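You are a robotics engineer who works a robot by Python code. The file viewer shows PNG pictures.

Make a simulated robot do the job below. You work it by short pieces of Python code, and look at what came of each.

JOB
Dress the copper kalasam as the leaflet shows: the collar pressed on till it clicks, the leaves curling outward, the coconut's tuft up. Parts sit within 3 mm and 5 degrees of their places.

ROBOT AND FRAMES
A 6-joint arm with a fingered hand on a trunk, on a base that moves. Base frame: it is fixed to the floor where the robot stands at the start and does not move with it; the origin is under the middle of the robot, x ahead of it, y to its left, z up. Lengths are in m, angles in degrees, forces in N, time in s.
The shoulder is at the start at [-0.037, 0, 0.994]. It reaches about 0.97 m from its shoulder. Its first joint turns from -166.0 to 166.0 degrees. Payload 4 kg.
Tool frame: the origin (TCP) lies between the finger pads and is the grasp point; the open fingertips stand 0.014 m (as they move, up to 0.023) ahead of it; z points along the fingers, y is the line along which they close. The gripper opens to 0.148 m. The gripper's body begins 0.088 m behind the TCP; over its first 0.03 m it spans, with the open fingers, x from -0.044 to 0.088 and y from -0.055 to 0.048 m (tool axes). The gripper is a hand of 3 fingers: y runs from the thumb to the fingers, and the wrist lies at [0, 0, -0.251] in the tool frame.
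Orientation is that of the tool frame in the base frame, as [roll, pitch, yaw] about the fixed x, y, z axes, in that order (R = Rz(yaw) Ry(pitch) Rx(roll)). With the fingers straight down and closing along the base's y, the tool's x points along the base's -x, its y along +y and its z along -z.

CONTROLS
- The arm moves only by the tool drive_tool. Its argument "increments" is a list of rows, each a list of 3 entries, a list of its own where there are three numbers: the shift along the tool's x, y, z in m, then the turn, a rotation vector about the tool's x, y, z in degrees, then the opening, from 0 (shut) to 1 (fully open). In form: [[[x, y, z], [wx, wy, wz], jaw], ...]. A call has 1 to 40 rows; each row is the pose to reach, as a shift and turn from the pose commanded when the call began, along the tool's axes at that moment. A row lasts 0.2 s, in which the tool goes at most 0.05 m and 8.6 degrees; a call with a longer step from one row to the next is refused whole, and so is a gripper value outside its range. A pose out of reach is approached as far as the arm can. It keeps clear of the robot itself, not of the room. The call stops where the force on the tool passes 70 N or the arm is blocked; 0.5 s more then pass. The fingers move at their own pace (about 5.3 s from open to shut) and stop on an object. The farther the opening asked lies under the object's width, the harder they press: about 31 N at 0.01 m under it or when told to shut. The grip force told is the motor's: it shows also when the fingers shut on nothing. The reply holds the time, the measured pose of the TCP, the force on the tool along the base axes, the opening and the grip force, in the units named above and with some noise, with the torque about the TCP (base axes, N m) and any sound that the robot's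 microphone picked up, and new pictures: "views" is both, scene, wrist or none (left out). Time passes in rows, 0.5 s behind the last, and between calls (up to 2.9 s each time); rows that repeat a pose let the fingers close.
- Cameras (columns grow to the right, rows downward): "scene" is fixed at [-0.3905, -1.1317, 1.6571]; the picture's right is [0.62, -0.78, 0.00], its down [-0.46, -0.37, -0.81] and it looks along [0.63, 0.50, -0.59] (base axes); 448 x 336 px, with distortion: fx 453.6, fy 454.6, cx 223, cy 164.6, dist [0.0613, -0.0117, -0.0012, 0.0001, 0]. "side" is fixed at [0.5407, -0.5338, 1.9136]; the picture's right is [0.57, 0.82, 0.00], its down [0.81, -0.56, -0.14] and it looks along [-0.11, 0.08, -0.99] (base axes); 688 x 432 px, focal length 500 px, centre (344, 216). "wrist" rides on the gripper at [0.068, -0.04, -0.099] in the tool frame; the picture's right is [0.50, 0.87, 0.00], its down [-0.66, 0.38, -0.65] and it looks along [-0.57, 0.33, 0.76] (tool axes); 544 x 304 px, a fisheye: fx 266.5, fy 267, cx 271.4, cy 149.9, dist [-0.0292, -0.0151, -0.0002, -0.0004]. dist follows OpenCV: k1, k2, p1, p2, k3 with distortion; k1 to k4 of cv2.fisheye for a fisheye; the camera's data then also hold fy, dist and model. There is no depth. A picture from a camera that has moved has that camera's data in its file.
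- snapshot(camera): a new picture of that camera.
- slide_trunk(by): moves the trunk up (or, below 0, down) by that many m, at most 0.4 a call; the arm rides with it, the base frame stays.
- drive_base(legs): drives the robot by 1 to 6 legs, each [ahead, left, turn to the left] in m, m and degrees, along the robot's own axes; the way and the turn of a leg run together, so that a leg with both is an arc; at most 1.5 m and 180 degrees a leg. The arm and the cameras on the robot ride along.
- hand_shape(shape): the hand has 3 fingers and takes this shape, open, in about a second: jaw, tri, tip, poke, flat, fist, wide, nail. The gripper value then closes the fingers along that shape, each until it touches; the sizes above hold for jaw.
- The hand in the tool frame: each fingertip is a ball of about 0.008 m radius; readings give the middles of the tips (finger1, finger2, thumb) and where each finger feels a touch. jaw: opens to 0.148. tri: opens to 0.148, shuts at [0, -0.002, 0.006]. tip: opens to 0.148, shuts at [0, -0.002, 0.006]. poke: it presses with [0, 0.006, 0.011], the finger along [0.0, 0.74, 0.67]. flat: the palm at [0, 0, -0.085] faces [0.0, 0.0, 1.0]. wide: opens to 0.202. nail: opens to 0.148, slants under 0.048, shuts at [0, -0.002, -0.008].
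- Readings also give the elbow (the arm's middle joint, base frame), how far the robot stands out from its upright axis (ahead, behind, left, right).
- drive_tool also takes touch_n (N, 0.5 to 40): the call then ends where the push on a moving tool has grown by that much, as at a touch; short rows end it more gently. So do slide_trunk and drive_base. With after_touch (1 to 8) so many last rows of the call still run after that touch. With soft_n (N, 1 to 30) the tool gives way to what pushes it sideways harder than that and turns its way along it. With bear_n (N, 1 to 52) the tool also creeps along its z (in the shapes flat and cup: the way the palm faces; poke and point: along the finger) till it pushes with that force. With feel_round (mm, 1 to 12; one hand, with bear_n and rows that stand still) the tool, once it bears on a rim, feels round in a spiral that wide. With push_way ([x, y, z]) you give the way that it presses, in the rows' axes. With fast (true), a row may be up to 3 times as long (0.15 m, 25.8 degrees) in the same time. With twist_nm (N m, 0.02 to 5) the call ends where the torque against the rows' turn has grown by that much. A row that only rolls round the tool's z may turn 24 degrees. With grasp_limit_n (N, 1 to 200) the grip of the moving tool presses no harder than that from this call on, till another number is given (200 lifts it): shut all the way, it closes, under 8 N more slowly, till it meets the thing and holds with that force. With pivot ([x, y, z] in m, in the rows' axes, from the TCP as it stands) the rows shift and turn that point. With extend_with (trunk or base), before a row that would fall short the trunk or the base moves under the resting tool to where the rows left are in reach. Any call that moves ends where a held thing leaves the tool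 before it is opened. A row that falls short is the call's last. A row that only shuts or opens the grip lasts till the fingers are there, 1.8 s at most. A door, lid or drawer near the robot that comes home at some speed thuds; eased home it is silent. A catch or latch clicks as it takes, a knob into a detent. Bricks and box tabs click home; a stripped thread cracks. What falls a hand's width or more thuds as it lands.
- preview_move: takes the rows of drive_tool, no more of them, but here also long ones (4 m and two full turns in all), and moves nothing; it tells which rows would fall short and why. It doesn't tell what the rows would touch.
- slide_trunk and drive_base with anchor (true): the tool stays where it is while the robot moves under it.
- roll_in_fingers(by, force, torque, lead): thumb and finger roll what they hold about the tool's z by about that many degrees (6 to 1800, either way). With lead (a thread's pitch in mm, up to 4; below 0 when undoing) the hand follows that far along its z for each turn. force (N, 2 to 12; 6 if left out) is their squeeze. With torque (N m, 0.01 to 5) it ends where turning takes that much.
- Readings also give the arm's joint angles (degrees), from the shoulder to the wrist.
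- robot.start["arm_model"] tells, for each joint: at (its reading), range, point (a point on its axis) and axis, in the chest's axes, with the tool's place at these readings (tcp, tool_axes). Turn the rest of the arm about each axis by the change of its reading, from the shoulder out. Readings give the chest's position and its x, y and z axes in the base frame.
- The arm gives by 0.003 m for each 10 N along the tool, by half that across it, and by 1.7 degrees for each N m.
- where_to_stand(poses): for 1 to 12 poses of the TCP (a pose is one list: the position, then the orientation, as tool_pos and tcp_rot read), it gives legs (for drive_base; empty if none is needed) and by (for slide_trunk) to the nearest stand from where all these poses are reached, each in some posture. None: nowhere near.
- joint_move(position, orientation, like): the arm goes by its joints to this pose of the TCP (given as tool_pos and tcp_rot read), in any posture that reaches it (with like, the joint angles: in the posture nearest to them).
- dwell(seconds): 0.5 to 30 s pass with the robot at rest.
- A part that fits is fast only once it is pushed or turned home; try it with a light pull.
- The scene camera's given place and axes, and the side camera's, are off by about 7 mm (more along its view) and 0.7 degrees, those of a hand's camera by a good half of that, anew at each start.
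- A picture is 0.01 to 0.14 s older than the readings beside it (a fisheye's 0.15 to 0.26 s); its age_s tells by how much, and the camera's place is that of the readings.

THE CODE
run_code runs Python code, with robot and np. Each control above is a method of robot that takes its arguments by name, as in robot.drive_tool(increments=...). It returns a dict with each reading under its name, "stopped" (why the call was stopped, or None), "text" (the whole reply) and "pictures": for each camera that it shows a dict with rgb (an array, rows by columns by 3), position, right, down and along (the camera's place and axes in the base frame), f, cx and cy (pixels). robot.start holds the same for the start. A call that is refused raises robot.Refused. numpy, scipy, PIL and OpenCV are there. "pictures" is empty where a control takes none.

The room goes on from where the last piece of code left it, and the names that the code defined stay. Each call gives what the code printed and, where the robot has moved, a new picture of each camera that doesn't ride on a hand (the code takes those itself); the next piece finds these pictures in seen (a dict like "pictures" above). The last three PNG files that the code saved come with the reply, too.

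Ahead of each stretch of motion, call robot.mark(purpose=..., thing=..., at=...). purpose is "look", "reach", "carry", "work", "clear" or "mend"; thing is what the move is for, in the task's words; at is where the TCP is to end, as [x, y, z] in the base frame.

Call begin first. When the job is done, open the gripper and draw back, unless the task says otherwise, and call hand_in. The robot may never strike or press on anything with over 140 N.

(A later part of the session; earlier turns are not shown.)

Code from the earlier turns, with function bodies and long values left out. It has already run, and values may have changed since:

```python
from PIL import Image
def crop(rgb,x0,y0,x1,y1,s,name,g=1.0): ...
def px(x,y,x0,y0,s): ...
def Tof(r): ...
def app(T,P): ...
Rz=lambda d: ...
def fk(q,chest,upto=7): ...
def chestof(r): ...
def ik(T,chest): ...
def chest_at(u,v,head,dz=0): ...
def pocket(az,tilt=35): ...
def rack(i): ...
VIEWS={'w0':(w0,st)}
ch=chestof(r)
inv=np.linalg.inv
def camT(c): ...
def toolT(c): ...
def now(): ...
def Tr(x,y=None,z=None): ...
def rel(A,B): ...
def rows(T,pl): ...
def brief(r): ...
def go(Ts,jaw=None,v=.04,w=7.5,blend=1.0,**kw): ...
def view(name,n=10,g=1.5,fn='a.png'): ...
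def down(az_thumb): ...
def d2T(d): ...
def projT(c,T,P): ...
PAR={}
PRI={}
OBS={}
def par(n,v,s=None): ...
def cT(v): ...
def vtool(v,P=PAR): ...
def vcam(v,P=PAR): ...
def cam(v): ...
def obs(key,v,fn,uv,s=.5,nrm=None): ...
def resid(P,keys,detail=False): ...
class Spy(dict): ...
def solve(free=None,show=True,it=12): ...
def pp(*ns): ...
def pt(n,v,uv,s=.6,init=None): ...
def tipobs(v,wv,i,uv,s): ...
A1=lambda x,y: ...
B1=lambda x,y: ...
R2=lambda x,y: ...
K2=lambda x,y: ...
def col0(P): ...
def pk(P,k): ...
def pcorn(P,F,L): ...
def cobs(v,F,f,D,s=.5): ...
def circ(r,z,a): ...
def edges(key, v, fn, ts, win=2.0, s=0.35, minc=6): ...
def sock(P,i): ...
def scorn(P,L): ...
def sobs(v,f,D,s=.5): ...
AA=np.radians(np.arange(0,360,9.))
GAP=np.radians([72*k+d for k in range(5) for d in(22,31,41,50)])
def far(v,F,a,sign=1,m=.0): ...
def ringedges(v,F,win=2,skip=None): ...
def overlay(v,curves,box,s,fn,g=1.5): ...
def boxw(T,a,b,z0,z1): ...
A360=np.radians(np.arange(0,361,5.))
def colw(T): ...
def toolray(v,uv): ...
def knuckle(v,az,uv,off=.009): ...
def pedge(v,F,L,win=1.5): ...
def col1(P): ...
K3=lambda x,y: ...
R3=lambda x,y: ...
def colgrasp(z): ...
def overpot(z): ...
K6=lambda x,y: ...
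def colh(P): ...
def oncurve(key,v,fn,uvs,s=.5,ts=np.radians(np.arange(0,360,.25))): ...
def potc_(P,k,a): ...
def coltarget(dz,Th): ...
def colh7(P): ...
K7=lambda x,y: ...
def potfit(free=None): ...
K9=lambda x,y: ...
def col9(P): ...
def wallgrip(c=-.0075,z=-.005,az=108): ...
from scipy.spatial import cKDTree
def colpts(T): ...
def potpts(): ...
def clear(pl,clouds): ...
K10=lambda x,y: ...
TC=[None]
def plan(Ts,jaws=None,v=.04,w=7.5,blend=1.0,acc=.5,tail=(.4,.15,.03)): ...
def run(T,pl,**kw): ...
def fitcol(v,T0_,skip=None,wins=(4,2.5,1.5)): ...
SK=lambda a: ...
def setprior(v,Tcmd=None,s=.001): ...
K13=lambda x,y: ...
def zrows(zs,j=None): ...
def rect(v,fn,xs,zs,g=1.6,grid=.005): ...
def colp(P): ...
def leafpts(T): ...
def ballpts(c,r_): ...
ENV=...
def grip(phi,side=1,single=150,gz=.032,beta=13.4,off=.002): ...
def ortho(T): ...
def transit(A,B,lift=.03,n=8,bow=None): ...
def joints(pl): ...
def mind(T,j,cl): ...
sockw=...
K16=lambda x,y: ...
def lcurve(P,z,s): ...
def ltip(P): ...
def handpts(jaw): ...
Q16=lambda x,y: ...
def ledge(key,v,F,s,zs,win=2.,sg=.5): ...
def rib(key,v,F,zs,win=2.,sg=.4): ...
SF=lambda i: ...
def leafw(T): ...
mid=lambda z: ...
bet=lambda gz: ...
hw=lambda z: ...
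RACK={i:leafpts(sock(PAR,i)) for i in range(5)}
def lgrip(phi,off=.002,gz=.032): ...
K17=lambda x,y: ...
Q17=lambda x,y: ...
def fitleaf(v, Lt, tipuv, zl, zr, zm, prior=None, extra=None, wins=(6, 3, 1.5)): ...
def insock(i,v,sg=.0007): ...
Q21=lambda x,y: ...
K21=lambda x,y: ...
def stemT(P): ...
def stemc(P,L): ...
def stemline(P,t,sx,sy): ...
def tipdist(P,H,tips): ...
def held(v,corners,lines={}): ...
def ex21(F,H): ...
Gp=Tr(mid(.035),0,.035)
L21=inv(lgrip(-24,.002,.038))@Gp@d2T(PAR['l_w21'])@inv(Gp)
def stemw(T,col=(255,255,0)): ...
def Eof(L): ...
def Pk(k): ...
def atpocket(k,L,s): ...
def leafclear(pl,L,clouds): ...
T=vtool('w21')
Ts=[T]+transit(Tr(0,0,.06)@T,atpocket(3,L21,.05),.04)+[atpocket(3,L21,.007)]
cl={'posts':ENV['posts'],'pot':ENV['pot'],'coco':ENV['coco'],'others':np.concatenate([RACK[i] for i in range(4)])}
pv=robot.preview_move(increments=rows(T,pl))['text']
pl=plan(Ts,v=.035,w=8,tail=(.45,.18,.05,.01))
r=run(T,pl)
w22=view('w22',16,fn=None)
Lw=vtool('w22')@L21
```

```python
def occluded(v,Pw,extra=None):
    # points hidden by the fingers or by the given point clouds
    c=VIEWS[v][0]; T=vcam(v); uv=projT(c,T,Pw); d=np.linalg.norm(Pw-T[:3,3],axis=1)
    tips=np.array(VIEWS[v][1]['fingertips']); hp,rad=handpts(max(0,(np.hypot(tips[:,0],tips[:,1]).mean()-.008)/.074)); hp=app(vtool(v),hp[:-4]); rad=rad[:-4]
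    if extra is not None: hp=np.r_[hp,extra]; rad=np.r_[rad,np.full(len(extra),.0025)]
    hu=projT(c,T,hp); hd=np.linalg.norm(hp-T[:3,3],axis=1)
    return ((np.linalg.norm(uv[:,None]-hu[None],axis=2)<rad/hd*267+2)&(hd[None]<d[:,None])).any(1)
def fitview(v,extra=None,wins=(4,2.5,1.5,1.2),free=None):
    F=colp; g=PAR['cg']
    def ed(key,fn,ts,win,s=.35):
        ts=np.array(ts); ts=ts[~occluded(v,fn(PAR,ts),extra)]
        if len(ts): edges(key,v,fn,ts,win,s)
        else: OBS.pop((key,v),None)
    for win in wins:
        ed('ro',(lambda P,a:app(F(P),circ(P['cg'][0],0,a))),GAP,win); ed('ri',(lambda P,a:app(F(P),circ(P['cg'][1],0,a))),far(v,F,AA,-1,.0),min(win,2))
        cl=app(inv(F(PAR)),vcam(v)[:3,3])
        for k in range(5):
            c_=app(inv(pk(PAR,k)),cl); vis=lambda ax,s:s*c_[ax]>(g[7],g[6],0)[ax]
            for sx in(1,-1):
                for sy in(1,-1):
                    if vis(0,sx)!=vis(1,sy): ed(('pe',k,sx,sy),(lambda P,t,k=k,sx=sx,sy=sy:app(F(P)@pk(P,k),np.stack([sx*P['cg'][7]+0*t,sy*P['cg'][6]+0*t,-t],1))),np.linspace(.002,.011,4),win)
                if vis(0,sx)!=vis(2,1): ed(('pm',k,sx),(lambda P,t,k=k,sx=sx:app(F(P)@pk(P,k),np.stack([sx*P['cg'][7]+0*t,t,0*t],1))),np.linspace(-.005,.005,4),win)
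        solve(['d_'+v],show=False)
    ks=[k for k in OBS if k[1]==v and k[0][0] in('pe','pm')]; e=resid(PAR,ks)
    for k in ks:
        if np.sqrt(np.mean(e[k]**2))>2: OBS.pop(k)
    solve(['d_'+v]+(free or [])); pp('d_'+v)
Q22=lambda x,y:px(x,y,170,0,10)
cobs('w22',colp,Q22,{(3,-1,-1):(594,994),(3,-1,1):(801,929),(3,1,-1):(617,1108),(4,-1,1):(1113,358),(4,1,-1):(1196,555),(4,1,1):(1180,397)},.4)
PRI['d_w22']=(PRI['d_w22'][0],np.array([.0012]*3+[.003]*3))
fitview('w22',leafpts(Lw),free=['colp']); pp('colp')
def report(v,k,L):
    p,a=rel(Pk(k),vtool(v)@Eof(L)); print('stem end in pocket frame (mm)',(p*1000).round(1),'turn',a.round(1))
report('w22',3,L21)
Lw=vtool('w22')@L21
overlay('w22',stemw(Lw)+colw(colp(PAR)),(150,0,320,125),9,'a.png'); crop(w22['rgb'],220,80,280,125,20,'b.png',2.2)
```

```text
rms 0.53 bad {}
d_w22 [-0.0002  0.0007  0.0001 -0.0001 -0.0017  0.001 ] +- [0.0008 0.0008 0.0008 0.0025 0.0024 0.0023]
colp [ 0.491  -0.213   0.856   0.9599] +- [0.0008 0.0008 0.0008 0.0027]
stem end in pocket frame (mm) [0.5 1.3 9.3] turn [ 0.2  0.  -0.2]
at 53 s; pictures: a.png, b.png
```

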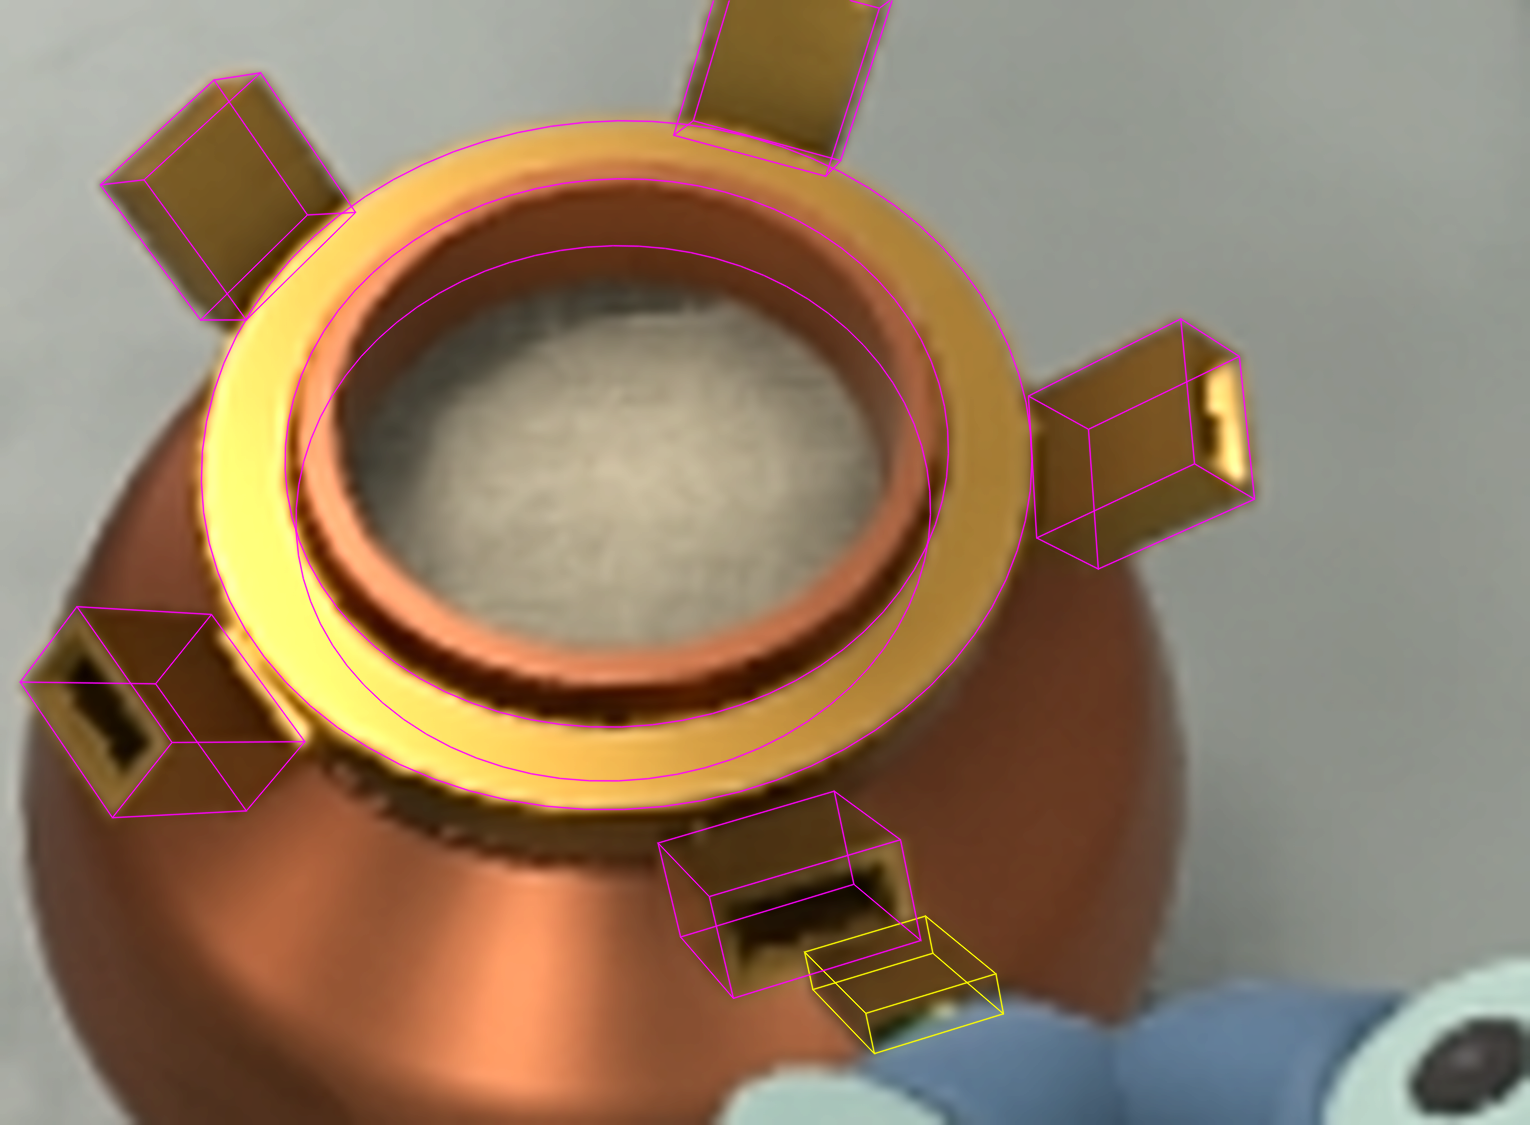

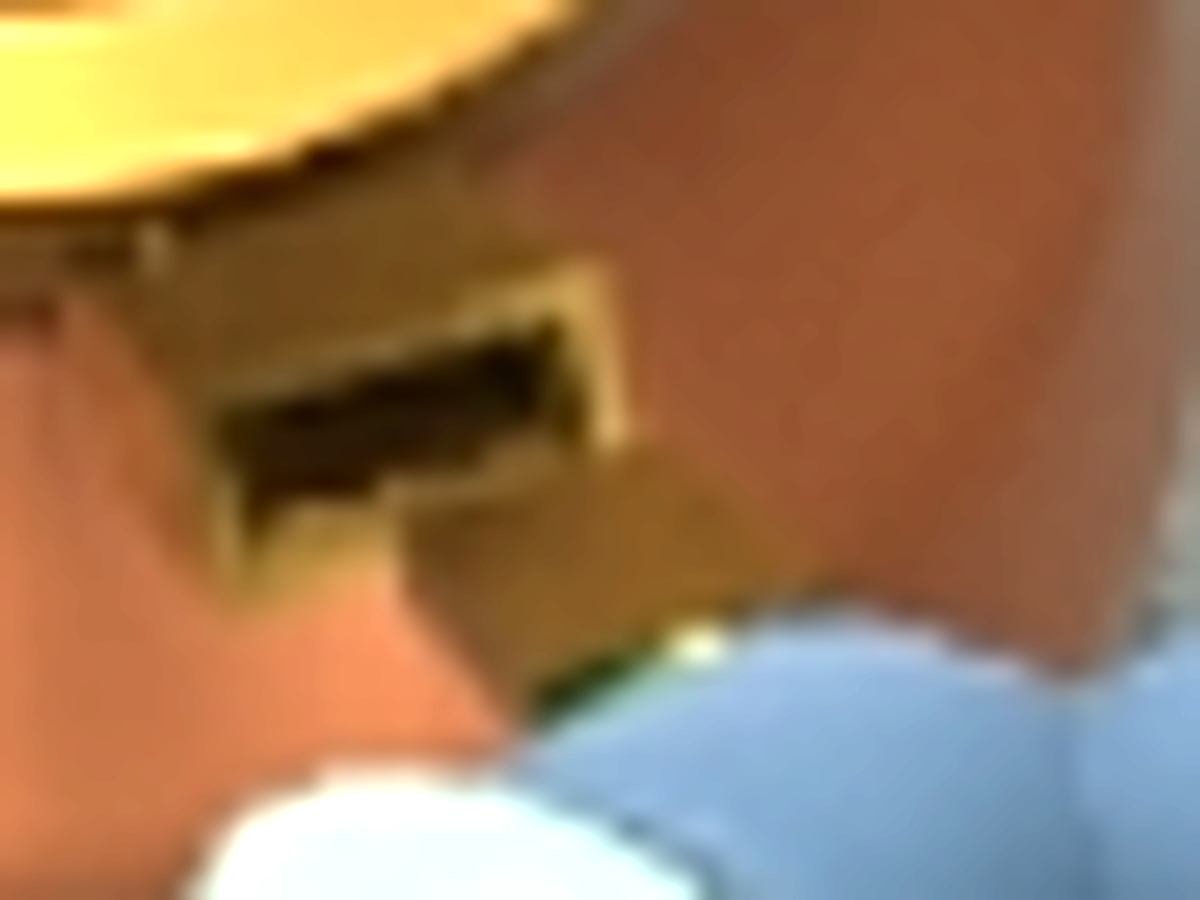

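```python
T=vtool('w22'); r=run(T,plan([T,atpocket(3,L21,.004),atpocket(3,L21,.0005)],v=.004),touch_n=3)
w23=view('w23',12,fn=None); setprior('w23',TC[0],.0012)
fitview('w23',leafpts(vtool('w23')@L21)); report('w23',3,L21)
def closeup(v,k,L,fn='a.png'):
    c=projT(VIEWS[v][0],vcam(v),Pk(k)[:3,3])[0].astype(int); b=(c[0]-24,c[1]-20,c[0]+26,c[1]+25)
    a=overlay(v,stemw(vtool(v)@L)+boxw(Pk(k),PAR['cg'][7],PAR['cg'][6],0,0)[:1]+boxw(Pk(k),.0028,.0064,0,0)[:1],b,16,None,2.2)
    Image.fromarray(np.hstack([np.array(a),np.array(crop(VIEWS[v][0]['rgb'],*b,16,None,2.2))])).save(fn)
closeup('w23',3,L21)
```

```text
t: 54.8 | tool_pos: [0.4907, -0.2987, 0.9056] | tcp_rot: [-161.2, -50.5, 36.8] | contact_force: [0.1, 0.5, 0.4] | wrist_torque: [-0.01, 0.03, -0.02] | grip_width: 0.0026 | grip_force: 31.5 | fingertips: [[0.006, 0.0021, 0.0043], [-0.0071, 0.0051, 0.0051], [0.0005, -0.0064, 0.0039]] | touch: [-, [-0.0038, 0.0035, 0.0051], -] | joint angles: [-2.7, 9.2, 0.0, 127.7, 78.6, 51.7, -34.9] | joints allow a turn about the tool's z of: [200.0, -130.0] | chest position: [-0.0028, -0.3655, 0.999]
rms 0.57 bad {}
d_w23 [ 0.0011 -0.0005 -0.0003 -0.0001 -0.0004 -0.0013] +- [0.0002 0.0002 0.0002 0.0016 0.0018 0.0013]
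stem end in pocket frame (mm) [-0.3 -0.8  0.5] turn [-0.   0.1  0.3]
at 55 s; pictures: scene, side, a.png
```

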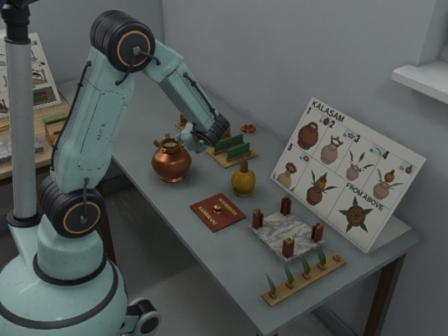

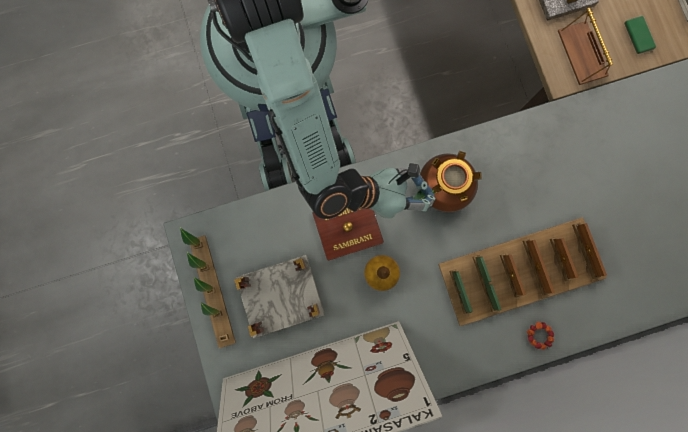

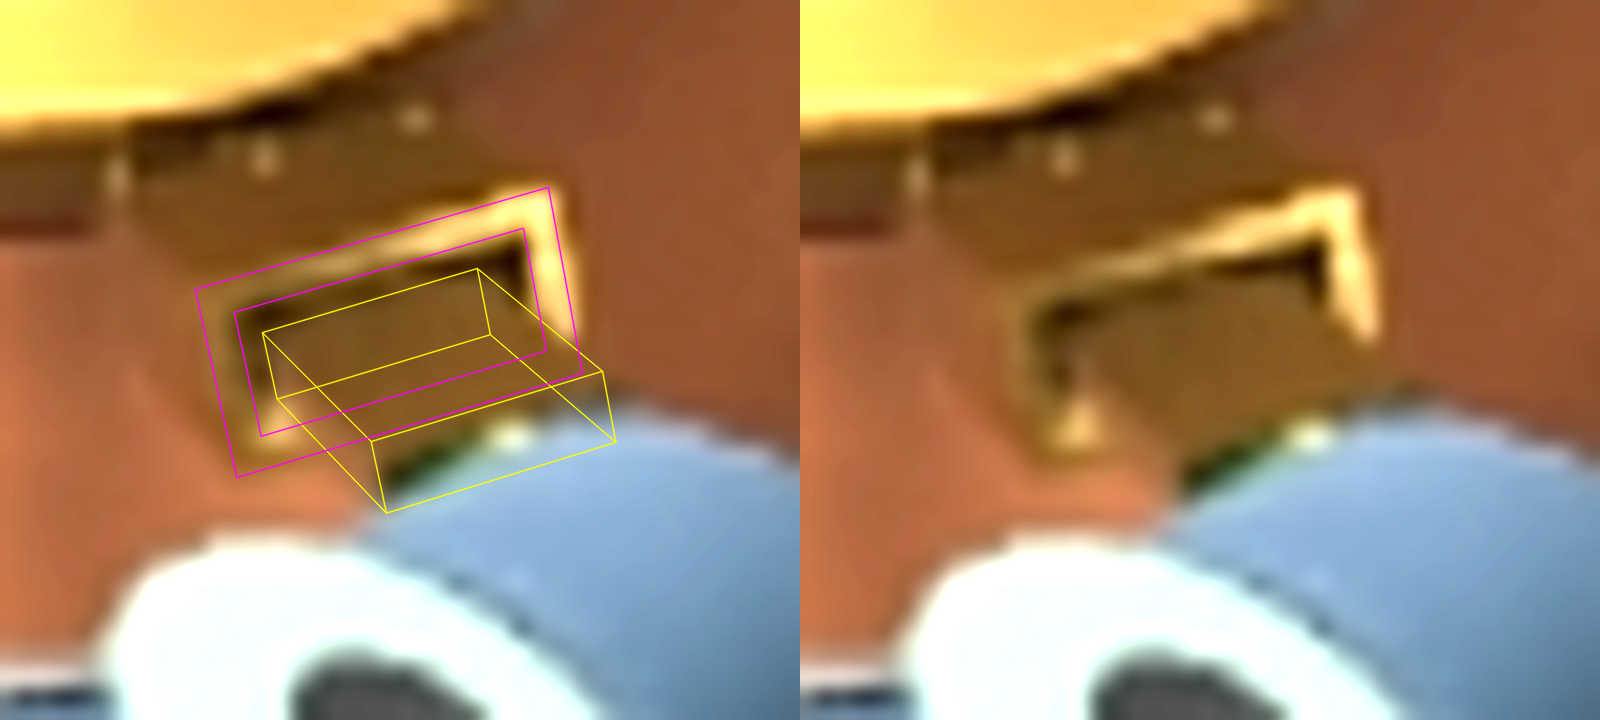

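```python
T=vtool('w23'); off=Pk(3)@Tr(-.0001,-.0003,0)@inv(Pk(3))
r=run(T,plan([T,off@atpocket(3,L21,-.002),off@atpocket(3,L21,-.018)],v=.0025,tail=()),touch_n=3)
w24=view('w24',12,fn=None); setprior('w24',None,.0015)
fitview('w24',leafpts(vtool('w24')@L21)); report('w24',3,L21); closeup('w24',3,L21); print('force in pocket frame',Pk(3)[:3,:3].T@r['contact_force'])
Lw=vtool('w24')@L21
overlay('w24',leafw(Lw)+colw(colp(PAR)),(150,0,360,260),5,'b.png')
```

```text
t: 57.3 | tool_pos: [0.4903, -0.2903, 0.8938] | tcp_rot: [-161.2, -50.5, 36.8] | contact_force: [-0.2, -0.5, 0.9] | wrist_torque: [0.01, -0.01, 0.03] | grip_width: 0.0028 | grip_force: 30.9 | fingertips: [[0.006, 0.0021, 0.0043], [-0.0071, 0.0051, 0.0051], [0.0005, -0.0064, 0.0039]] | touch: [-, [-0.0025, 0.0026, 0.0057], -] | joint angles: [-4.1, 10.6, 0.0, 128.5, 81.2, 50.4, -37.3] | joints allow a turn about the tool's z of: [210.0, -130.0] | chest position: [-0.0029, -0.3656, 0.9989] | stopped in row 9: the force on the tool changed by as much as was asked; the commanded pose now lies on the row's line, as far along as the tool got
STOPPED stopped in row 9: the force on the tool changed by as much as was asked; the commanded pose now lies on the row's line, as far along as the tool got
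rms 0.63 bad {}
d_w24 [ 0.0008 -0.0008  0.0003 -0.0004 -0.0002 -0.0008] +- [0.0002 0.0001 0.0002 0.0016 0.0018 0.0013]
stem end in pocket frame (mm) [ -0.4  -0.6 -14.8] turn [-0.   0.   0.3]
force in pocket frame [-0.1564 -0.2087  1.0159]
at 57 s; pictures: scene, side, a.png, b.png
```

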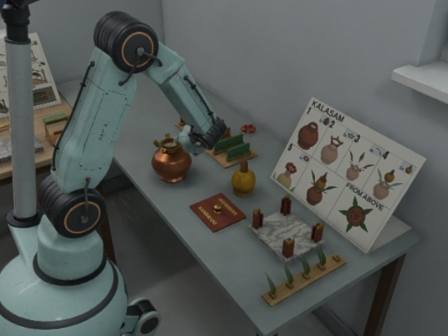

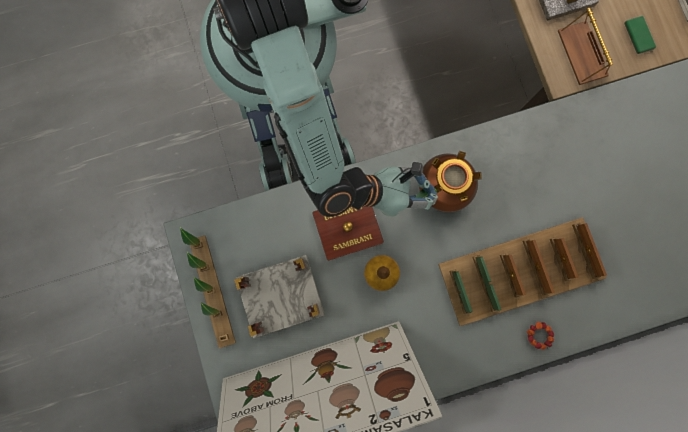

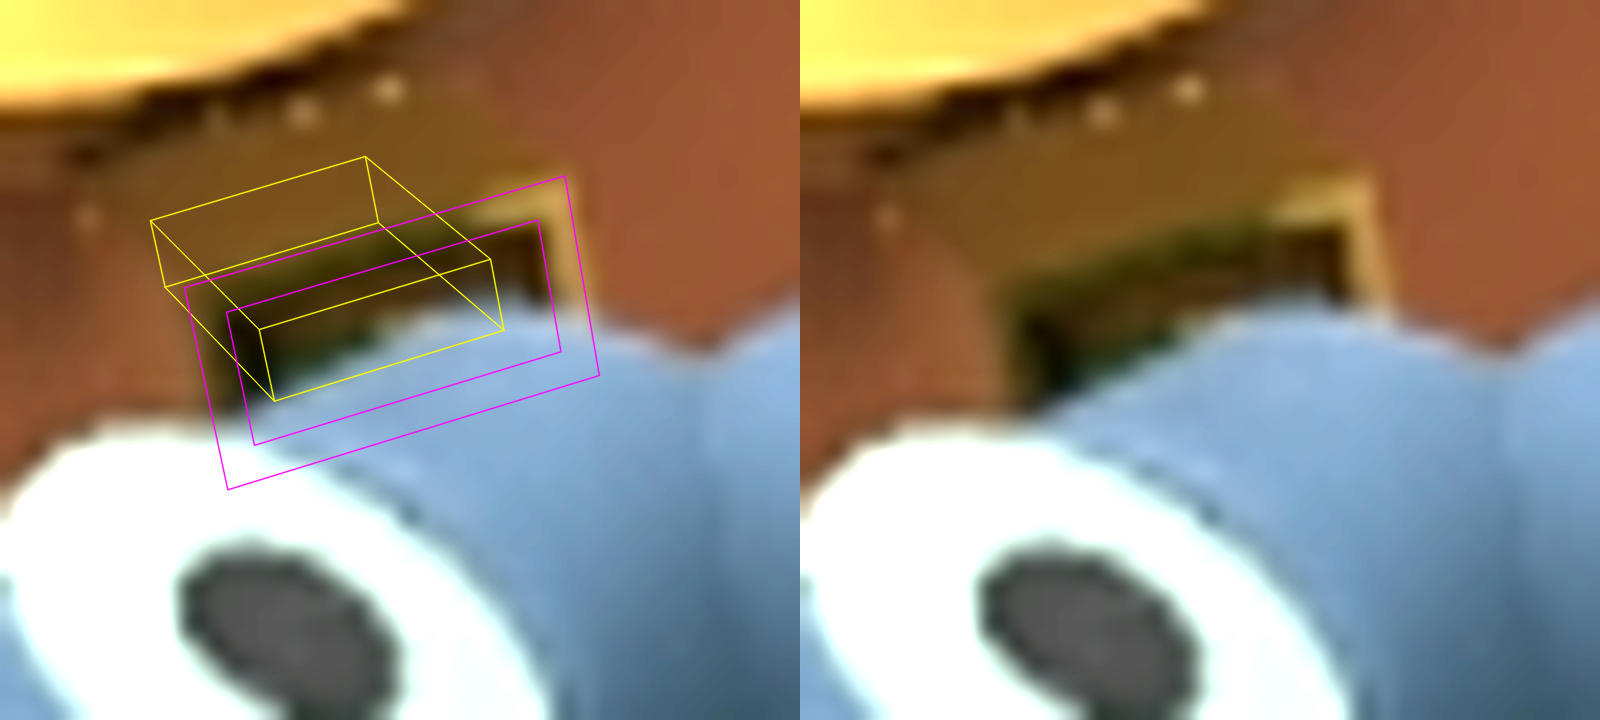

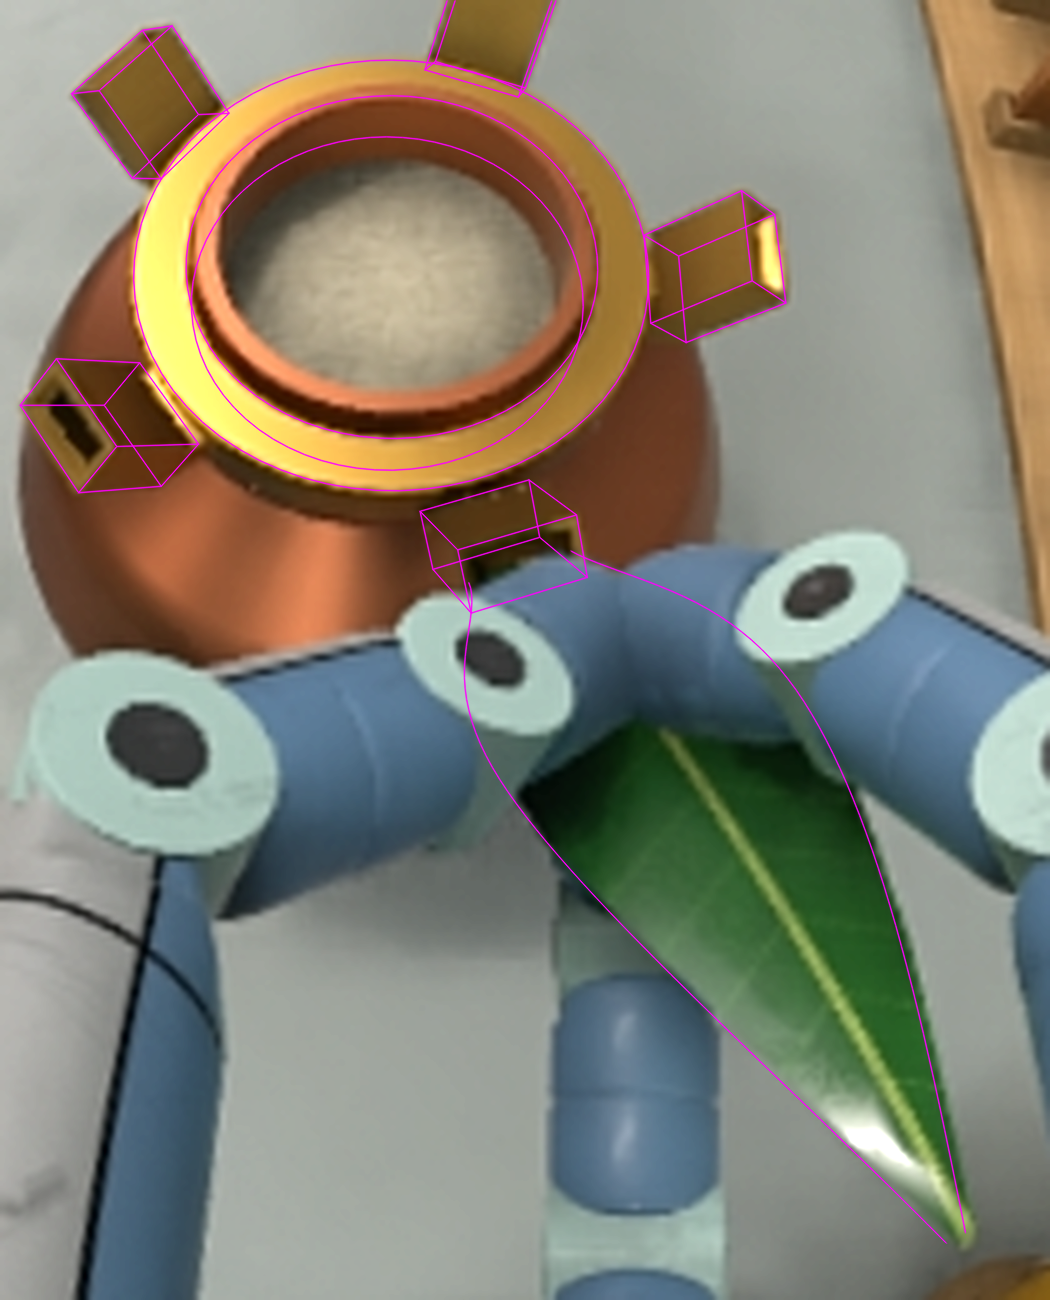

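```python
robot.mark(purpose='work',thing='leaf',at=atpocket(3,L21,-.016)[:3,3].tolist())
T=vtool('w24'); ax=Pk(3)[:3,2]
r=run(T,[(Tr(-ax*s)@T,0.) for s in(.0012,.0024,.0034,.0036)],touch_n=6)
w25=view('w25',12,fn=None); setprior('w25',None,.0015)
fitview('w25',leafpts(vtool('w25')@L21)); report('w25',3,L21); closeup('w25',3,L21); print('force in pocket frame',Pk(3)[:3,:3].T@r['contact_force'])
Lw=vtool('w25')@L21
overlay('w25',leafw(Lw)+colw(colp(PAR)),(150,0,360,260),5,'b.png')
```

```text
t: 58.6 | tool_pos: [0.4919, -0.2895, 0.894] | tcp_rot: [-161.3, -50.0, 36.9] | contact_force: [0.0, -0.8, 1.6] | wrist_torque: [-0.06, 0.01, -0.03] | grip_width: 0.0028 | grip_force: 30.3 | fingertips: [[0.006, 0.0021, 0.0043], [-0.0071, 0.0051, 0.0051], [0.0005, -0.0064, 0.0039]] | touch: [-, [-0.0033, 0.0032, 0.0049], -] | joint angles: [-4.4, 10.6, 0.0, 128.2, 80.6, 49.9, -36.5] | joints allow a turn about the tool's z of: [210.0, -130.0] | chest position: [-0.0029, -0.3638, 0.9992] | stopped in row 4: the force on the tool changed by as much as was asked; the commanded pose now lies on the row's line, as far along as the tool got
STOPPED stopped in row 4: the force on the tool changed by as much as was asked; the commanded pose now lies on the row's line, as far along as the tool got
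rms 0.63 bad {}
d_w25 [-0.0004  0.0002 -0.0007 -0.0001 -0.0003 -0.0015] +- [0.0002 0.0001 0.0002 0.0016 0.0018 0.0013]
stem end in pocket frame (mm) [ -0.2   0.4 -15.3] turn [-0.2 -0.2  0.2]
force in pocket frame [-0.3434 -0.014   1.7555]
at 59 s; pictures: scene, side, a.png, b.png
```

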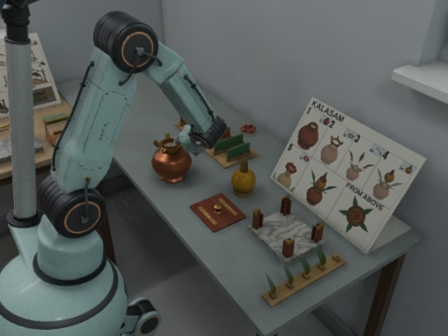

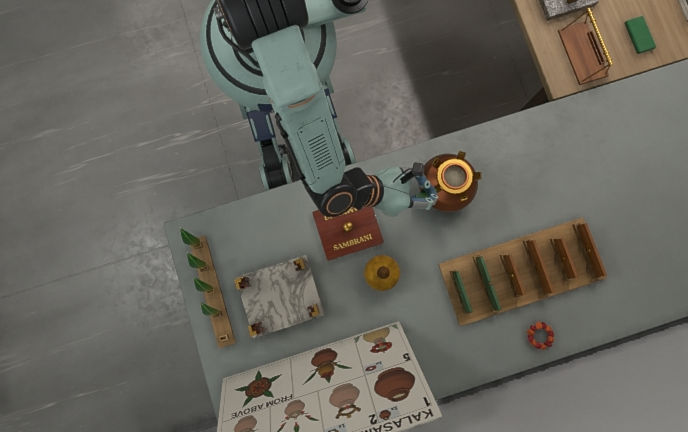

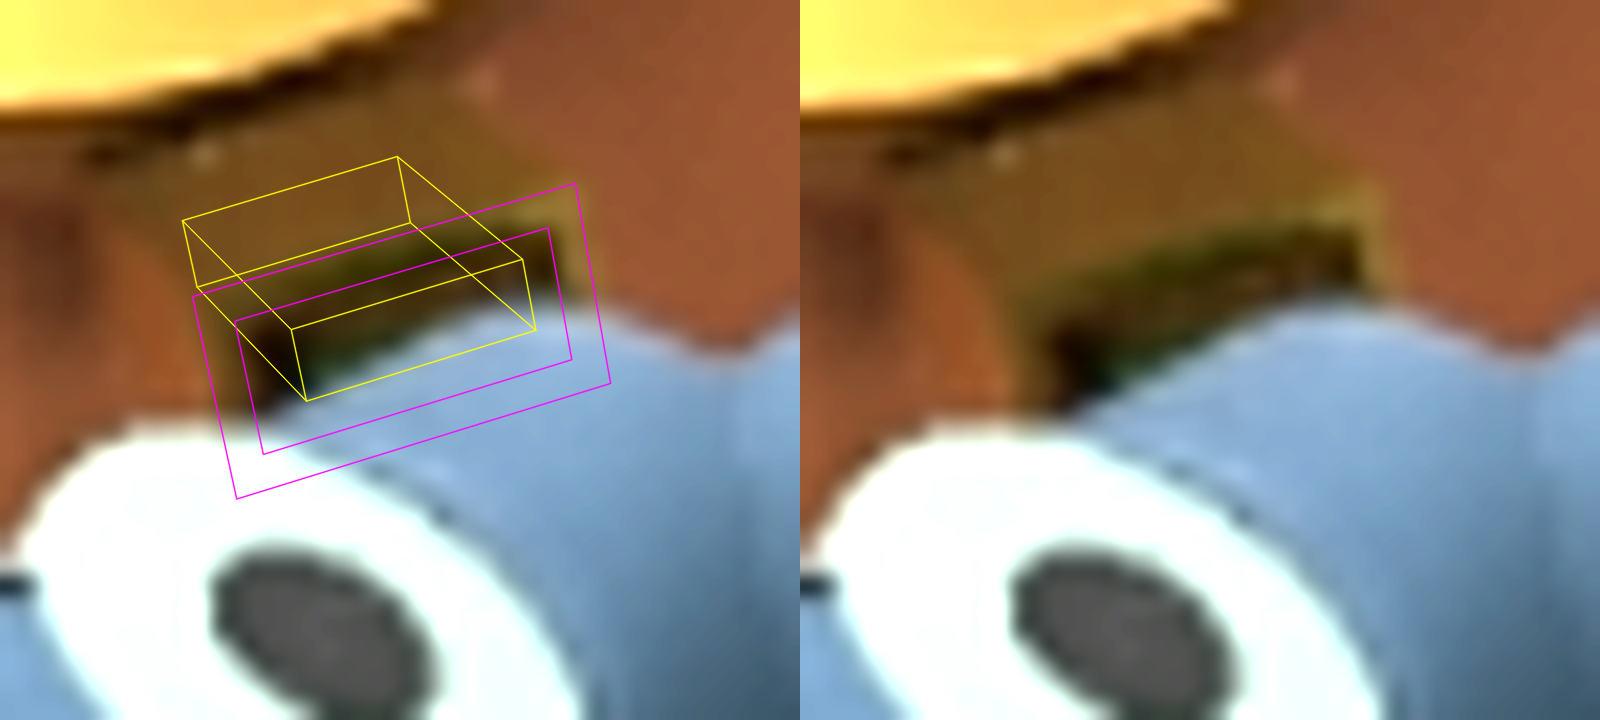

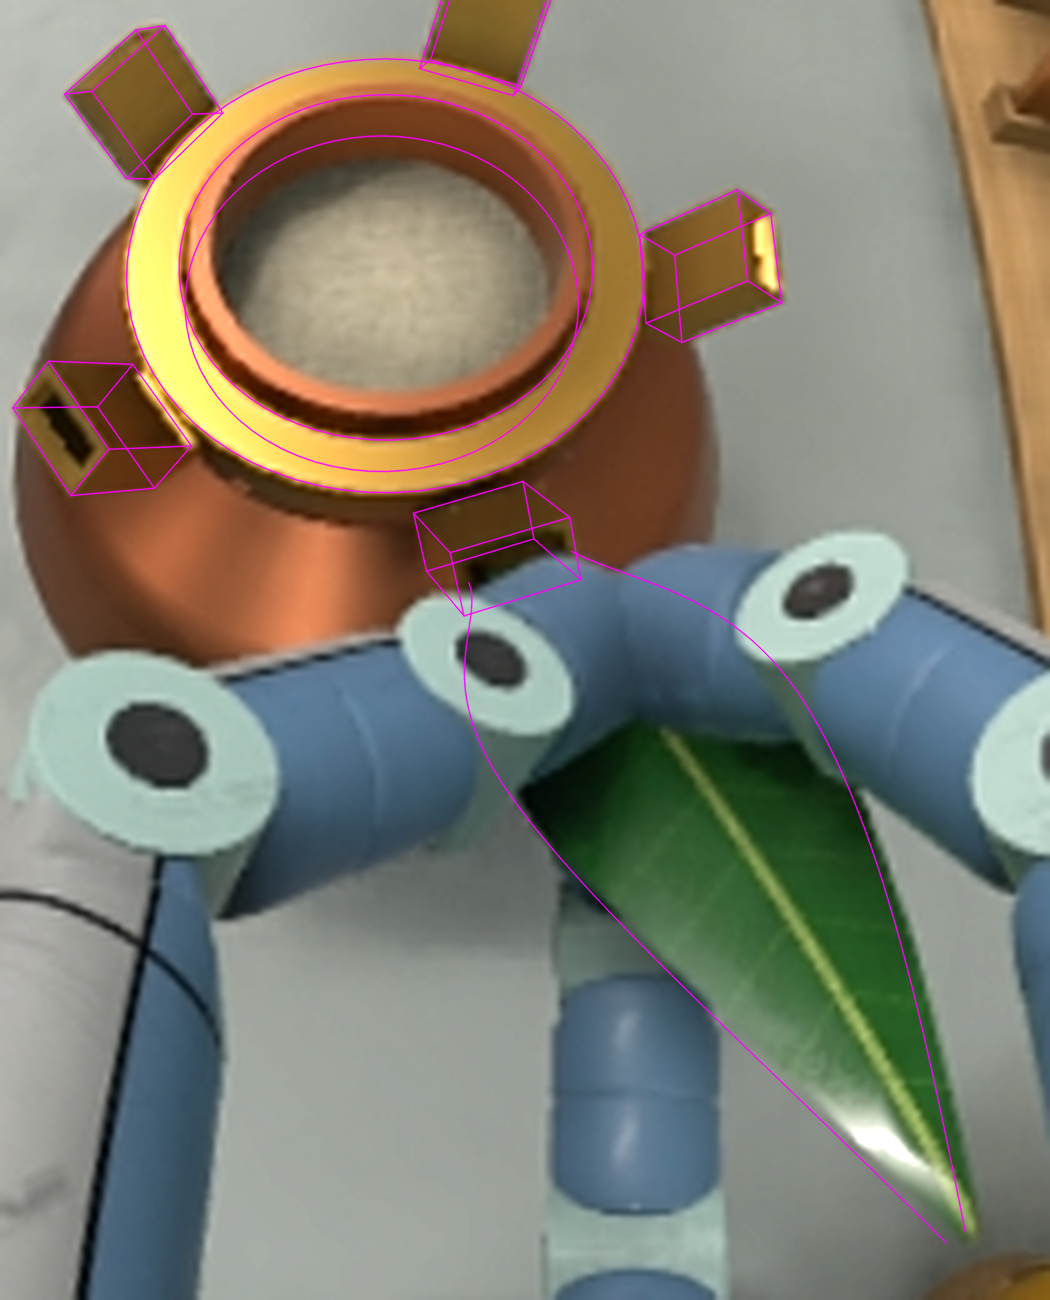

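```python
def seated(k): return Pk(k)@Tr(0,0,-.0153)@inv(Eof(np.eye(4)))
PL={3:leafpts(seated(3))}
def jj(X): q,d=ik(X,ch); return q[[0,1,3,4,5,6]].round().astype(int).tolist()+[round(float(d),2)]
for i,k,phis in[(3,4,(-33,-35,-37)),(2,0,(40,45)),(1,1,(30,35)),(0,2,(42,48))]:
  for phi in phis:
    for gz in(.034,):
        g=lgrip(phi,.002,gz); L=inv(g); Gs=sock(PAR,i)@g
        print(i,k,phi,'pre',jj(Gs@Tr(0,0,-.06)),'grip',jj(Gs),'| far',jj(atpocket(k,L,.02)),'in',jj(atpocket(k,L,-.015)),'out',jj(atpocket(k,L,-.015)@Tr(0,0,-.05)),
          'clr',mind(Gs,.15,ENV['posts']),mind(Gs,.15,RACK[i-1]) if i else None,min(mind(atpocket(k,L,-.015),.2,leafpts(seated(m))) for m in range(5) if m!=k))
T=vtool('w25'); side=-Pk(3)[:3,1]
for a in(0,.3,.6): clear([(Tr(side*a*z)@T@Tr(0,0,-z),.2) for z in np.arange(0,.1,.01)],{'own':PL[3]})
```

```text
3 4 -33 pre [16, 20, 111, -60, 29, 161, 0.47] grip [19, 28, 107, -67, 26, 166, 0.49] | far [-14, 48, 54, 42, 104, -34, 0.68] in [-15, 46, 63, 41, 98, -38, 0.65] out [-12, 49, 52, 41, 106, -35, 0.68] clr 17 1 26
3 4 -35 pre [14, 21, 111, -64, 31, 165, 0.47] grip [18, 29, 107, -71, 27, 171, 0.49] | far [-14, 47, 56, 43, 102, -35, 0.67] in [-14, 45, 65, 43, 97, -40, 0.65] out [-11, 48, 55, 42, 105, -36, 0.67] clr 16 2 24
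3 4 -37 pre [13, 22, 111, -68, 33, 170, 0.47] grip [17, 29, 107, -75, 29, 175, 0.49] | far [-13, 46, 59, 45, 101, -36, 0.67] in [-14, 44, 67, 44, 96, -41, 0.64] out [-10, 47, 57, 44, 103, -38, 0.67] clr 15 2 21
2 0 40 pre [52, 49, 66, 41, 89, 49, 0.64] grip [48, 49, 74, 43, 81, 46, 0.62] | far [-63, 51, 62, -57, 104, -78, 0.66] in [-63, 49, 70, -56, 100, -73, 0.63] out [-66, 52, 61, -55, 106, -76, 0.66] clr 43 3 18
2 0 45 pre [52, 53, 60, 42, 95, 50, 0.66] grip [49, 52, 69, 44, 87, 47, 0.64] | far [-64, 49, 67, -60, 101, -75, 0.64] in [-64, 48, 74, -60, 98, -70, 0.62] out [-67, 50, 67, -59, 103, -73, 0.64] clr 44 4 13
1 1 30 pre [54, 36, 88, 38, 75, 42, 0.57] grip [51, 38, 92, 41, 67, 40, 0.55] | far [-76, 15, 132, -90, 62, -74, 0.36] in [-71, 17, 134, -96, 60, -69, 0.35] out [-79, 13, 135, -88, 64, -72, 0.35] clr 60 1 27
1 1 35 pre [55, 40, 82, 38, 81, 42, 0.59] grip [51, 41, 88, 41, 73, 40, 0.57] | far [-75, 14, 136, -98, 61, -68, 0.34] in [-71, 17, 137, -105, 60, -63, 0.33] out [-78, 12, 140, -96, 63, -66, 0.32] clr 61 2 23
0 2 42 pre [60, 43, 83, 37, 87, 36, 0.59] grip [57, 43, 91, 40, 80, 34, 0.56] | far [-3, 4, 142, 83, 61, -4, 0.31] in [-5, 11, 139, 87, 59, -9, 0.32] out [3, 6, 139, 79, 64, -5, 0.32] clr 105 None 16
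0 2 48 pre [61, 48, 77, 38, 94, 37, 0.61] grip [57, 47, 86, 40, 86, 34, 0.58] | far [-2, 8, 138, 79, 66, -3, 0.33] in [-4, 14, 135, 82, 65, -7, 0.35] out [4, 11, 135, 74, 70, -3, 0.35] clr 106 None 10
own [6, 7, 8, 8, 8, 10, 15, 20, 26, 33]
own [6, 7, 8, 10, 12, 16, 23, 31, 40, 49]
own [6, 7, 8, 10, 15, 24, 35, 47, 59, 71]
at 59 s; pictures: none, as the robot has not moved
```

```python
def to_next(T,k,sgn,i,phi,gz=.036,execute=True,bow=None,lift=.03):
    side=sgn*Pk(k)[:3,1]; Gl=sock(PAR,i)@lgrip(phi,.004,gz)
    out1=Tr(side*.009)@T@Tr(0,0,-.03); out2=Tr(side*.02+[0,0,.015])@T@Tr(0,0,-.065)
    Ts=[T,out1]+transit(out2,Gl@Tr(0,0,-.095),lift,bow=bow)+[Gl@Tr(0,0,-.035)]
    pl=plan(Ts,[.17]*len(Ts),v=.035,w=8.2,acc=.35,tail=(.45,.18,.05,.01)); joints(pl)
    clear(pl,{'placed':np.concatenate(list(PL.values())),'posts':ENV['posts'],'coco':ENV['coco'],'plates':ENV['plates'],'leaflet':ENV['leaflet'],'rack':np.concatenate([RACK[m] for m in range(i+1)])})
    print(robot.preview_move(increments=rows(T,pl))['text'].split('\n')[0], '|', robot.preview_move(increments=rows(T,pl[:-3]+[(Gl,.17)]))['text'].split('\n')[0])
    return pl,Gl
T=vtool('w25'); pl,Gl=to_next(T,3,-1,3,-32)
```

```text
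rows 26 min [ -4.  -0.   0. 104. -62.  26. -36.] max [ 18.  23.   0. 131.  80.  65. 161.] step [ 4.  4.  0.  4. 11.  6. 14.] reach 0.505
placed [5, 7, 20, 35, 38, 49, 66, 86, 102, 119, 138, 152, 164, 178, 196, 217, 240, 257, 264, 262, 262, 266, 269, 271, 271, 271]
posts [206, 207, 209, 205, 195, 186, 179, 172, 163, 155, 144, 131, 122, 117, 110, 101, 95, 89, 72, 57, 43, 30, 27, 27, 27, 26]
coco [120, 123, 135, 144, 143, 136, 126, 120, 117, 120, 126, 137, 147, 155, 158, 162, 171, 184, 203, 225, 233, 231, 228, 227, 227, 227]
plates [176, 192, 218, 238, 242, 247, 253, 262, 273, 286, 301, 313, 324, 333, 339, 348, 359, 374, 392, 413, 418, 414, 413, 413, 413, 413]
leaflet [282, 292, 308, 319, 315, 304, 295, 288, 281, 274, 268, 263, 257, 252, 241, 230, 221, 213, 207, 202, 189, 169, 160, 157, 156, 156]
rack [317, 311, 309, 312, 318, 325, 329, 318, 303, 289, 276, 262, 246, 226, 205, 179, 152, 124, 96, 67, 40, 18, 10, 8, 8, 8]
every row is in reach | every row is in reach
at 59 s; pictures: scene, side
```

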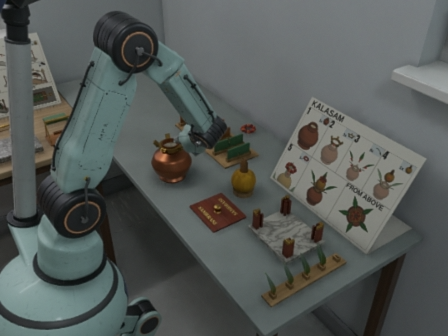

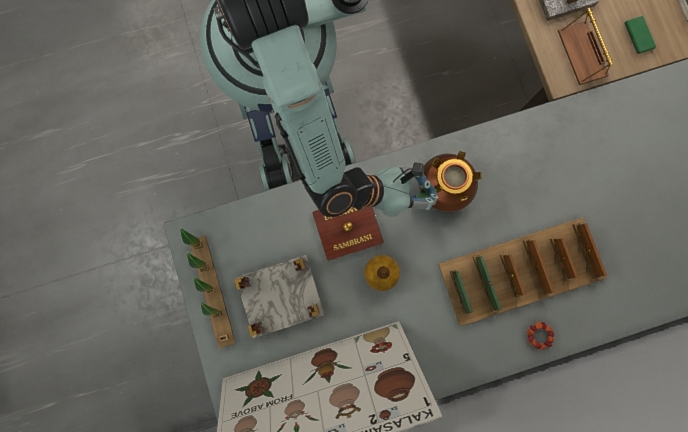

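```python
robot.mark(purpose='clear',thing='leaf',at=pl[3][0][:3,3].tolist())
r=run(T,[(T,.17),(T,.17)])
w26=view('w26',12,fn=None); setprior('w26',None,.0015)
fitview('w26',PL[3]); report('w26',3,L21)
overlay('w26',leafw(seated(3))+colw(colp(PAR))+stemw(seated(3)),(150,0,380,280),5,'a.png')
```

```text
t: 60.0 | tool_pos: [0.4916, -0.2883, 0.8918] | tcp_rot: [-161.3, -50.0, 36.9] | contact_force: [0.6, -0.1, -0.5] | mean force: [-0.12, -0.68, 0.8] | wrist_torque: [0.0, -0.03, -0.01] | grip_width: 0.0265 | grip_force: 0.0 | fingertips: [[0.0176, 0.0102, 0.0067], [-0.018, 0.0108, 0.0061], [0.0, -0.0199, 0.0064]] | joint angles: [-4.5, 10.8, 0.0, 128.1, 80.8, 49.9, -36.6] | joints allow a turn about the tool's z of: [210.0, -130.0] | chest position: [-0.0028, -0.3636, 0.9993]
rms 0.77 bad {(('pm', 2, 1), 'w26'): 1.9}
d_w26 [-0.0003 -0.0011  0.0001  0.0005  0.0001 -0.0009] +- [0.0002 0.0001 0.0002 0.0016 0.0018 0.0013]
stem end in pocket frame (mm) [ -0.    0.9 -16.5] turn [-0.3 -0.2  0.1]
at 60 s; pictures: scene, side, a.png
```

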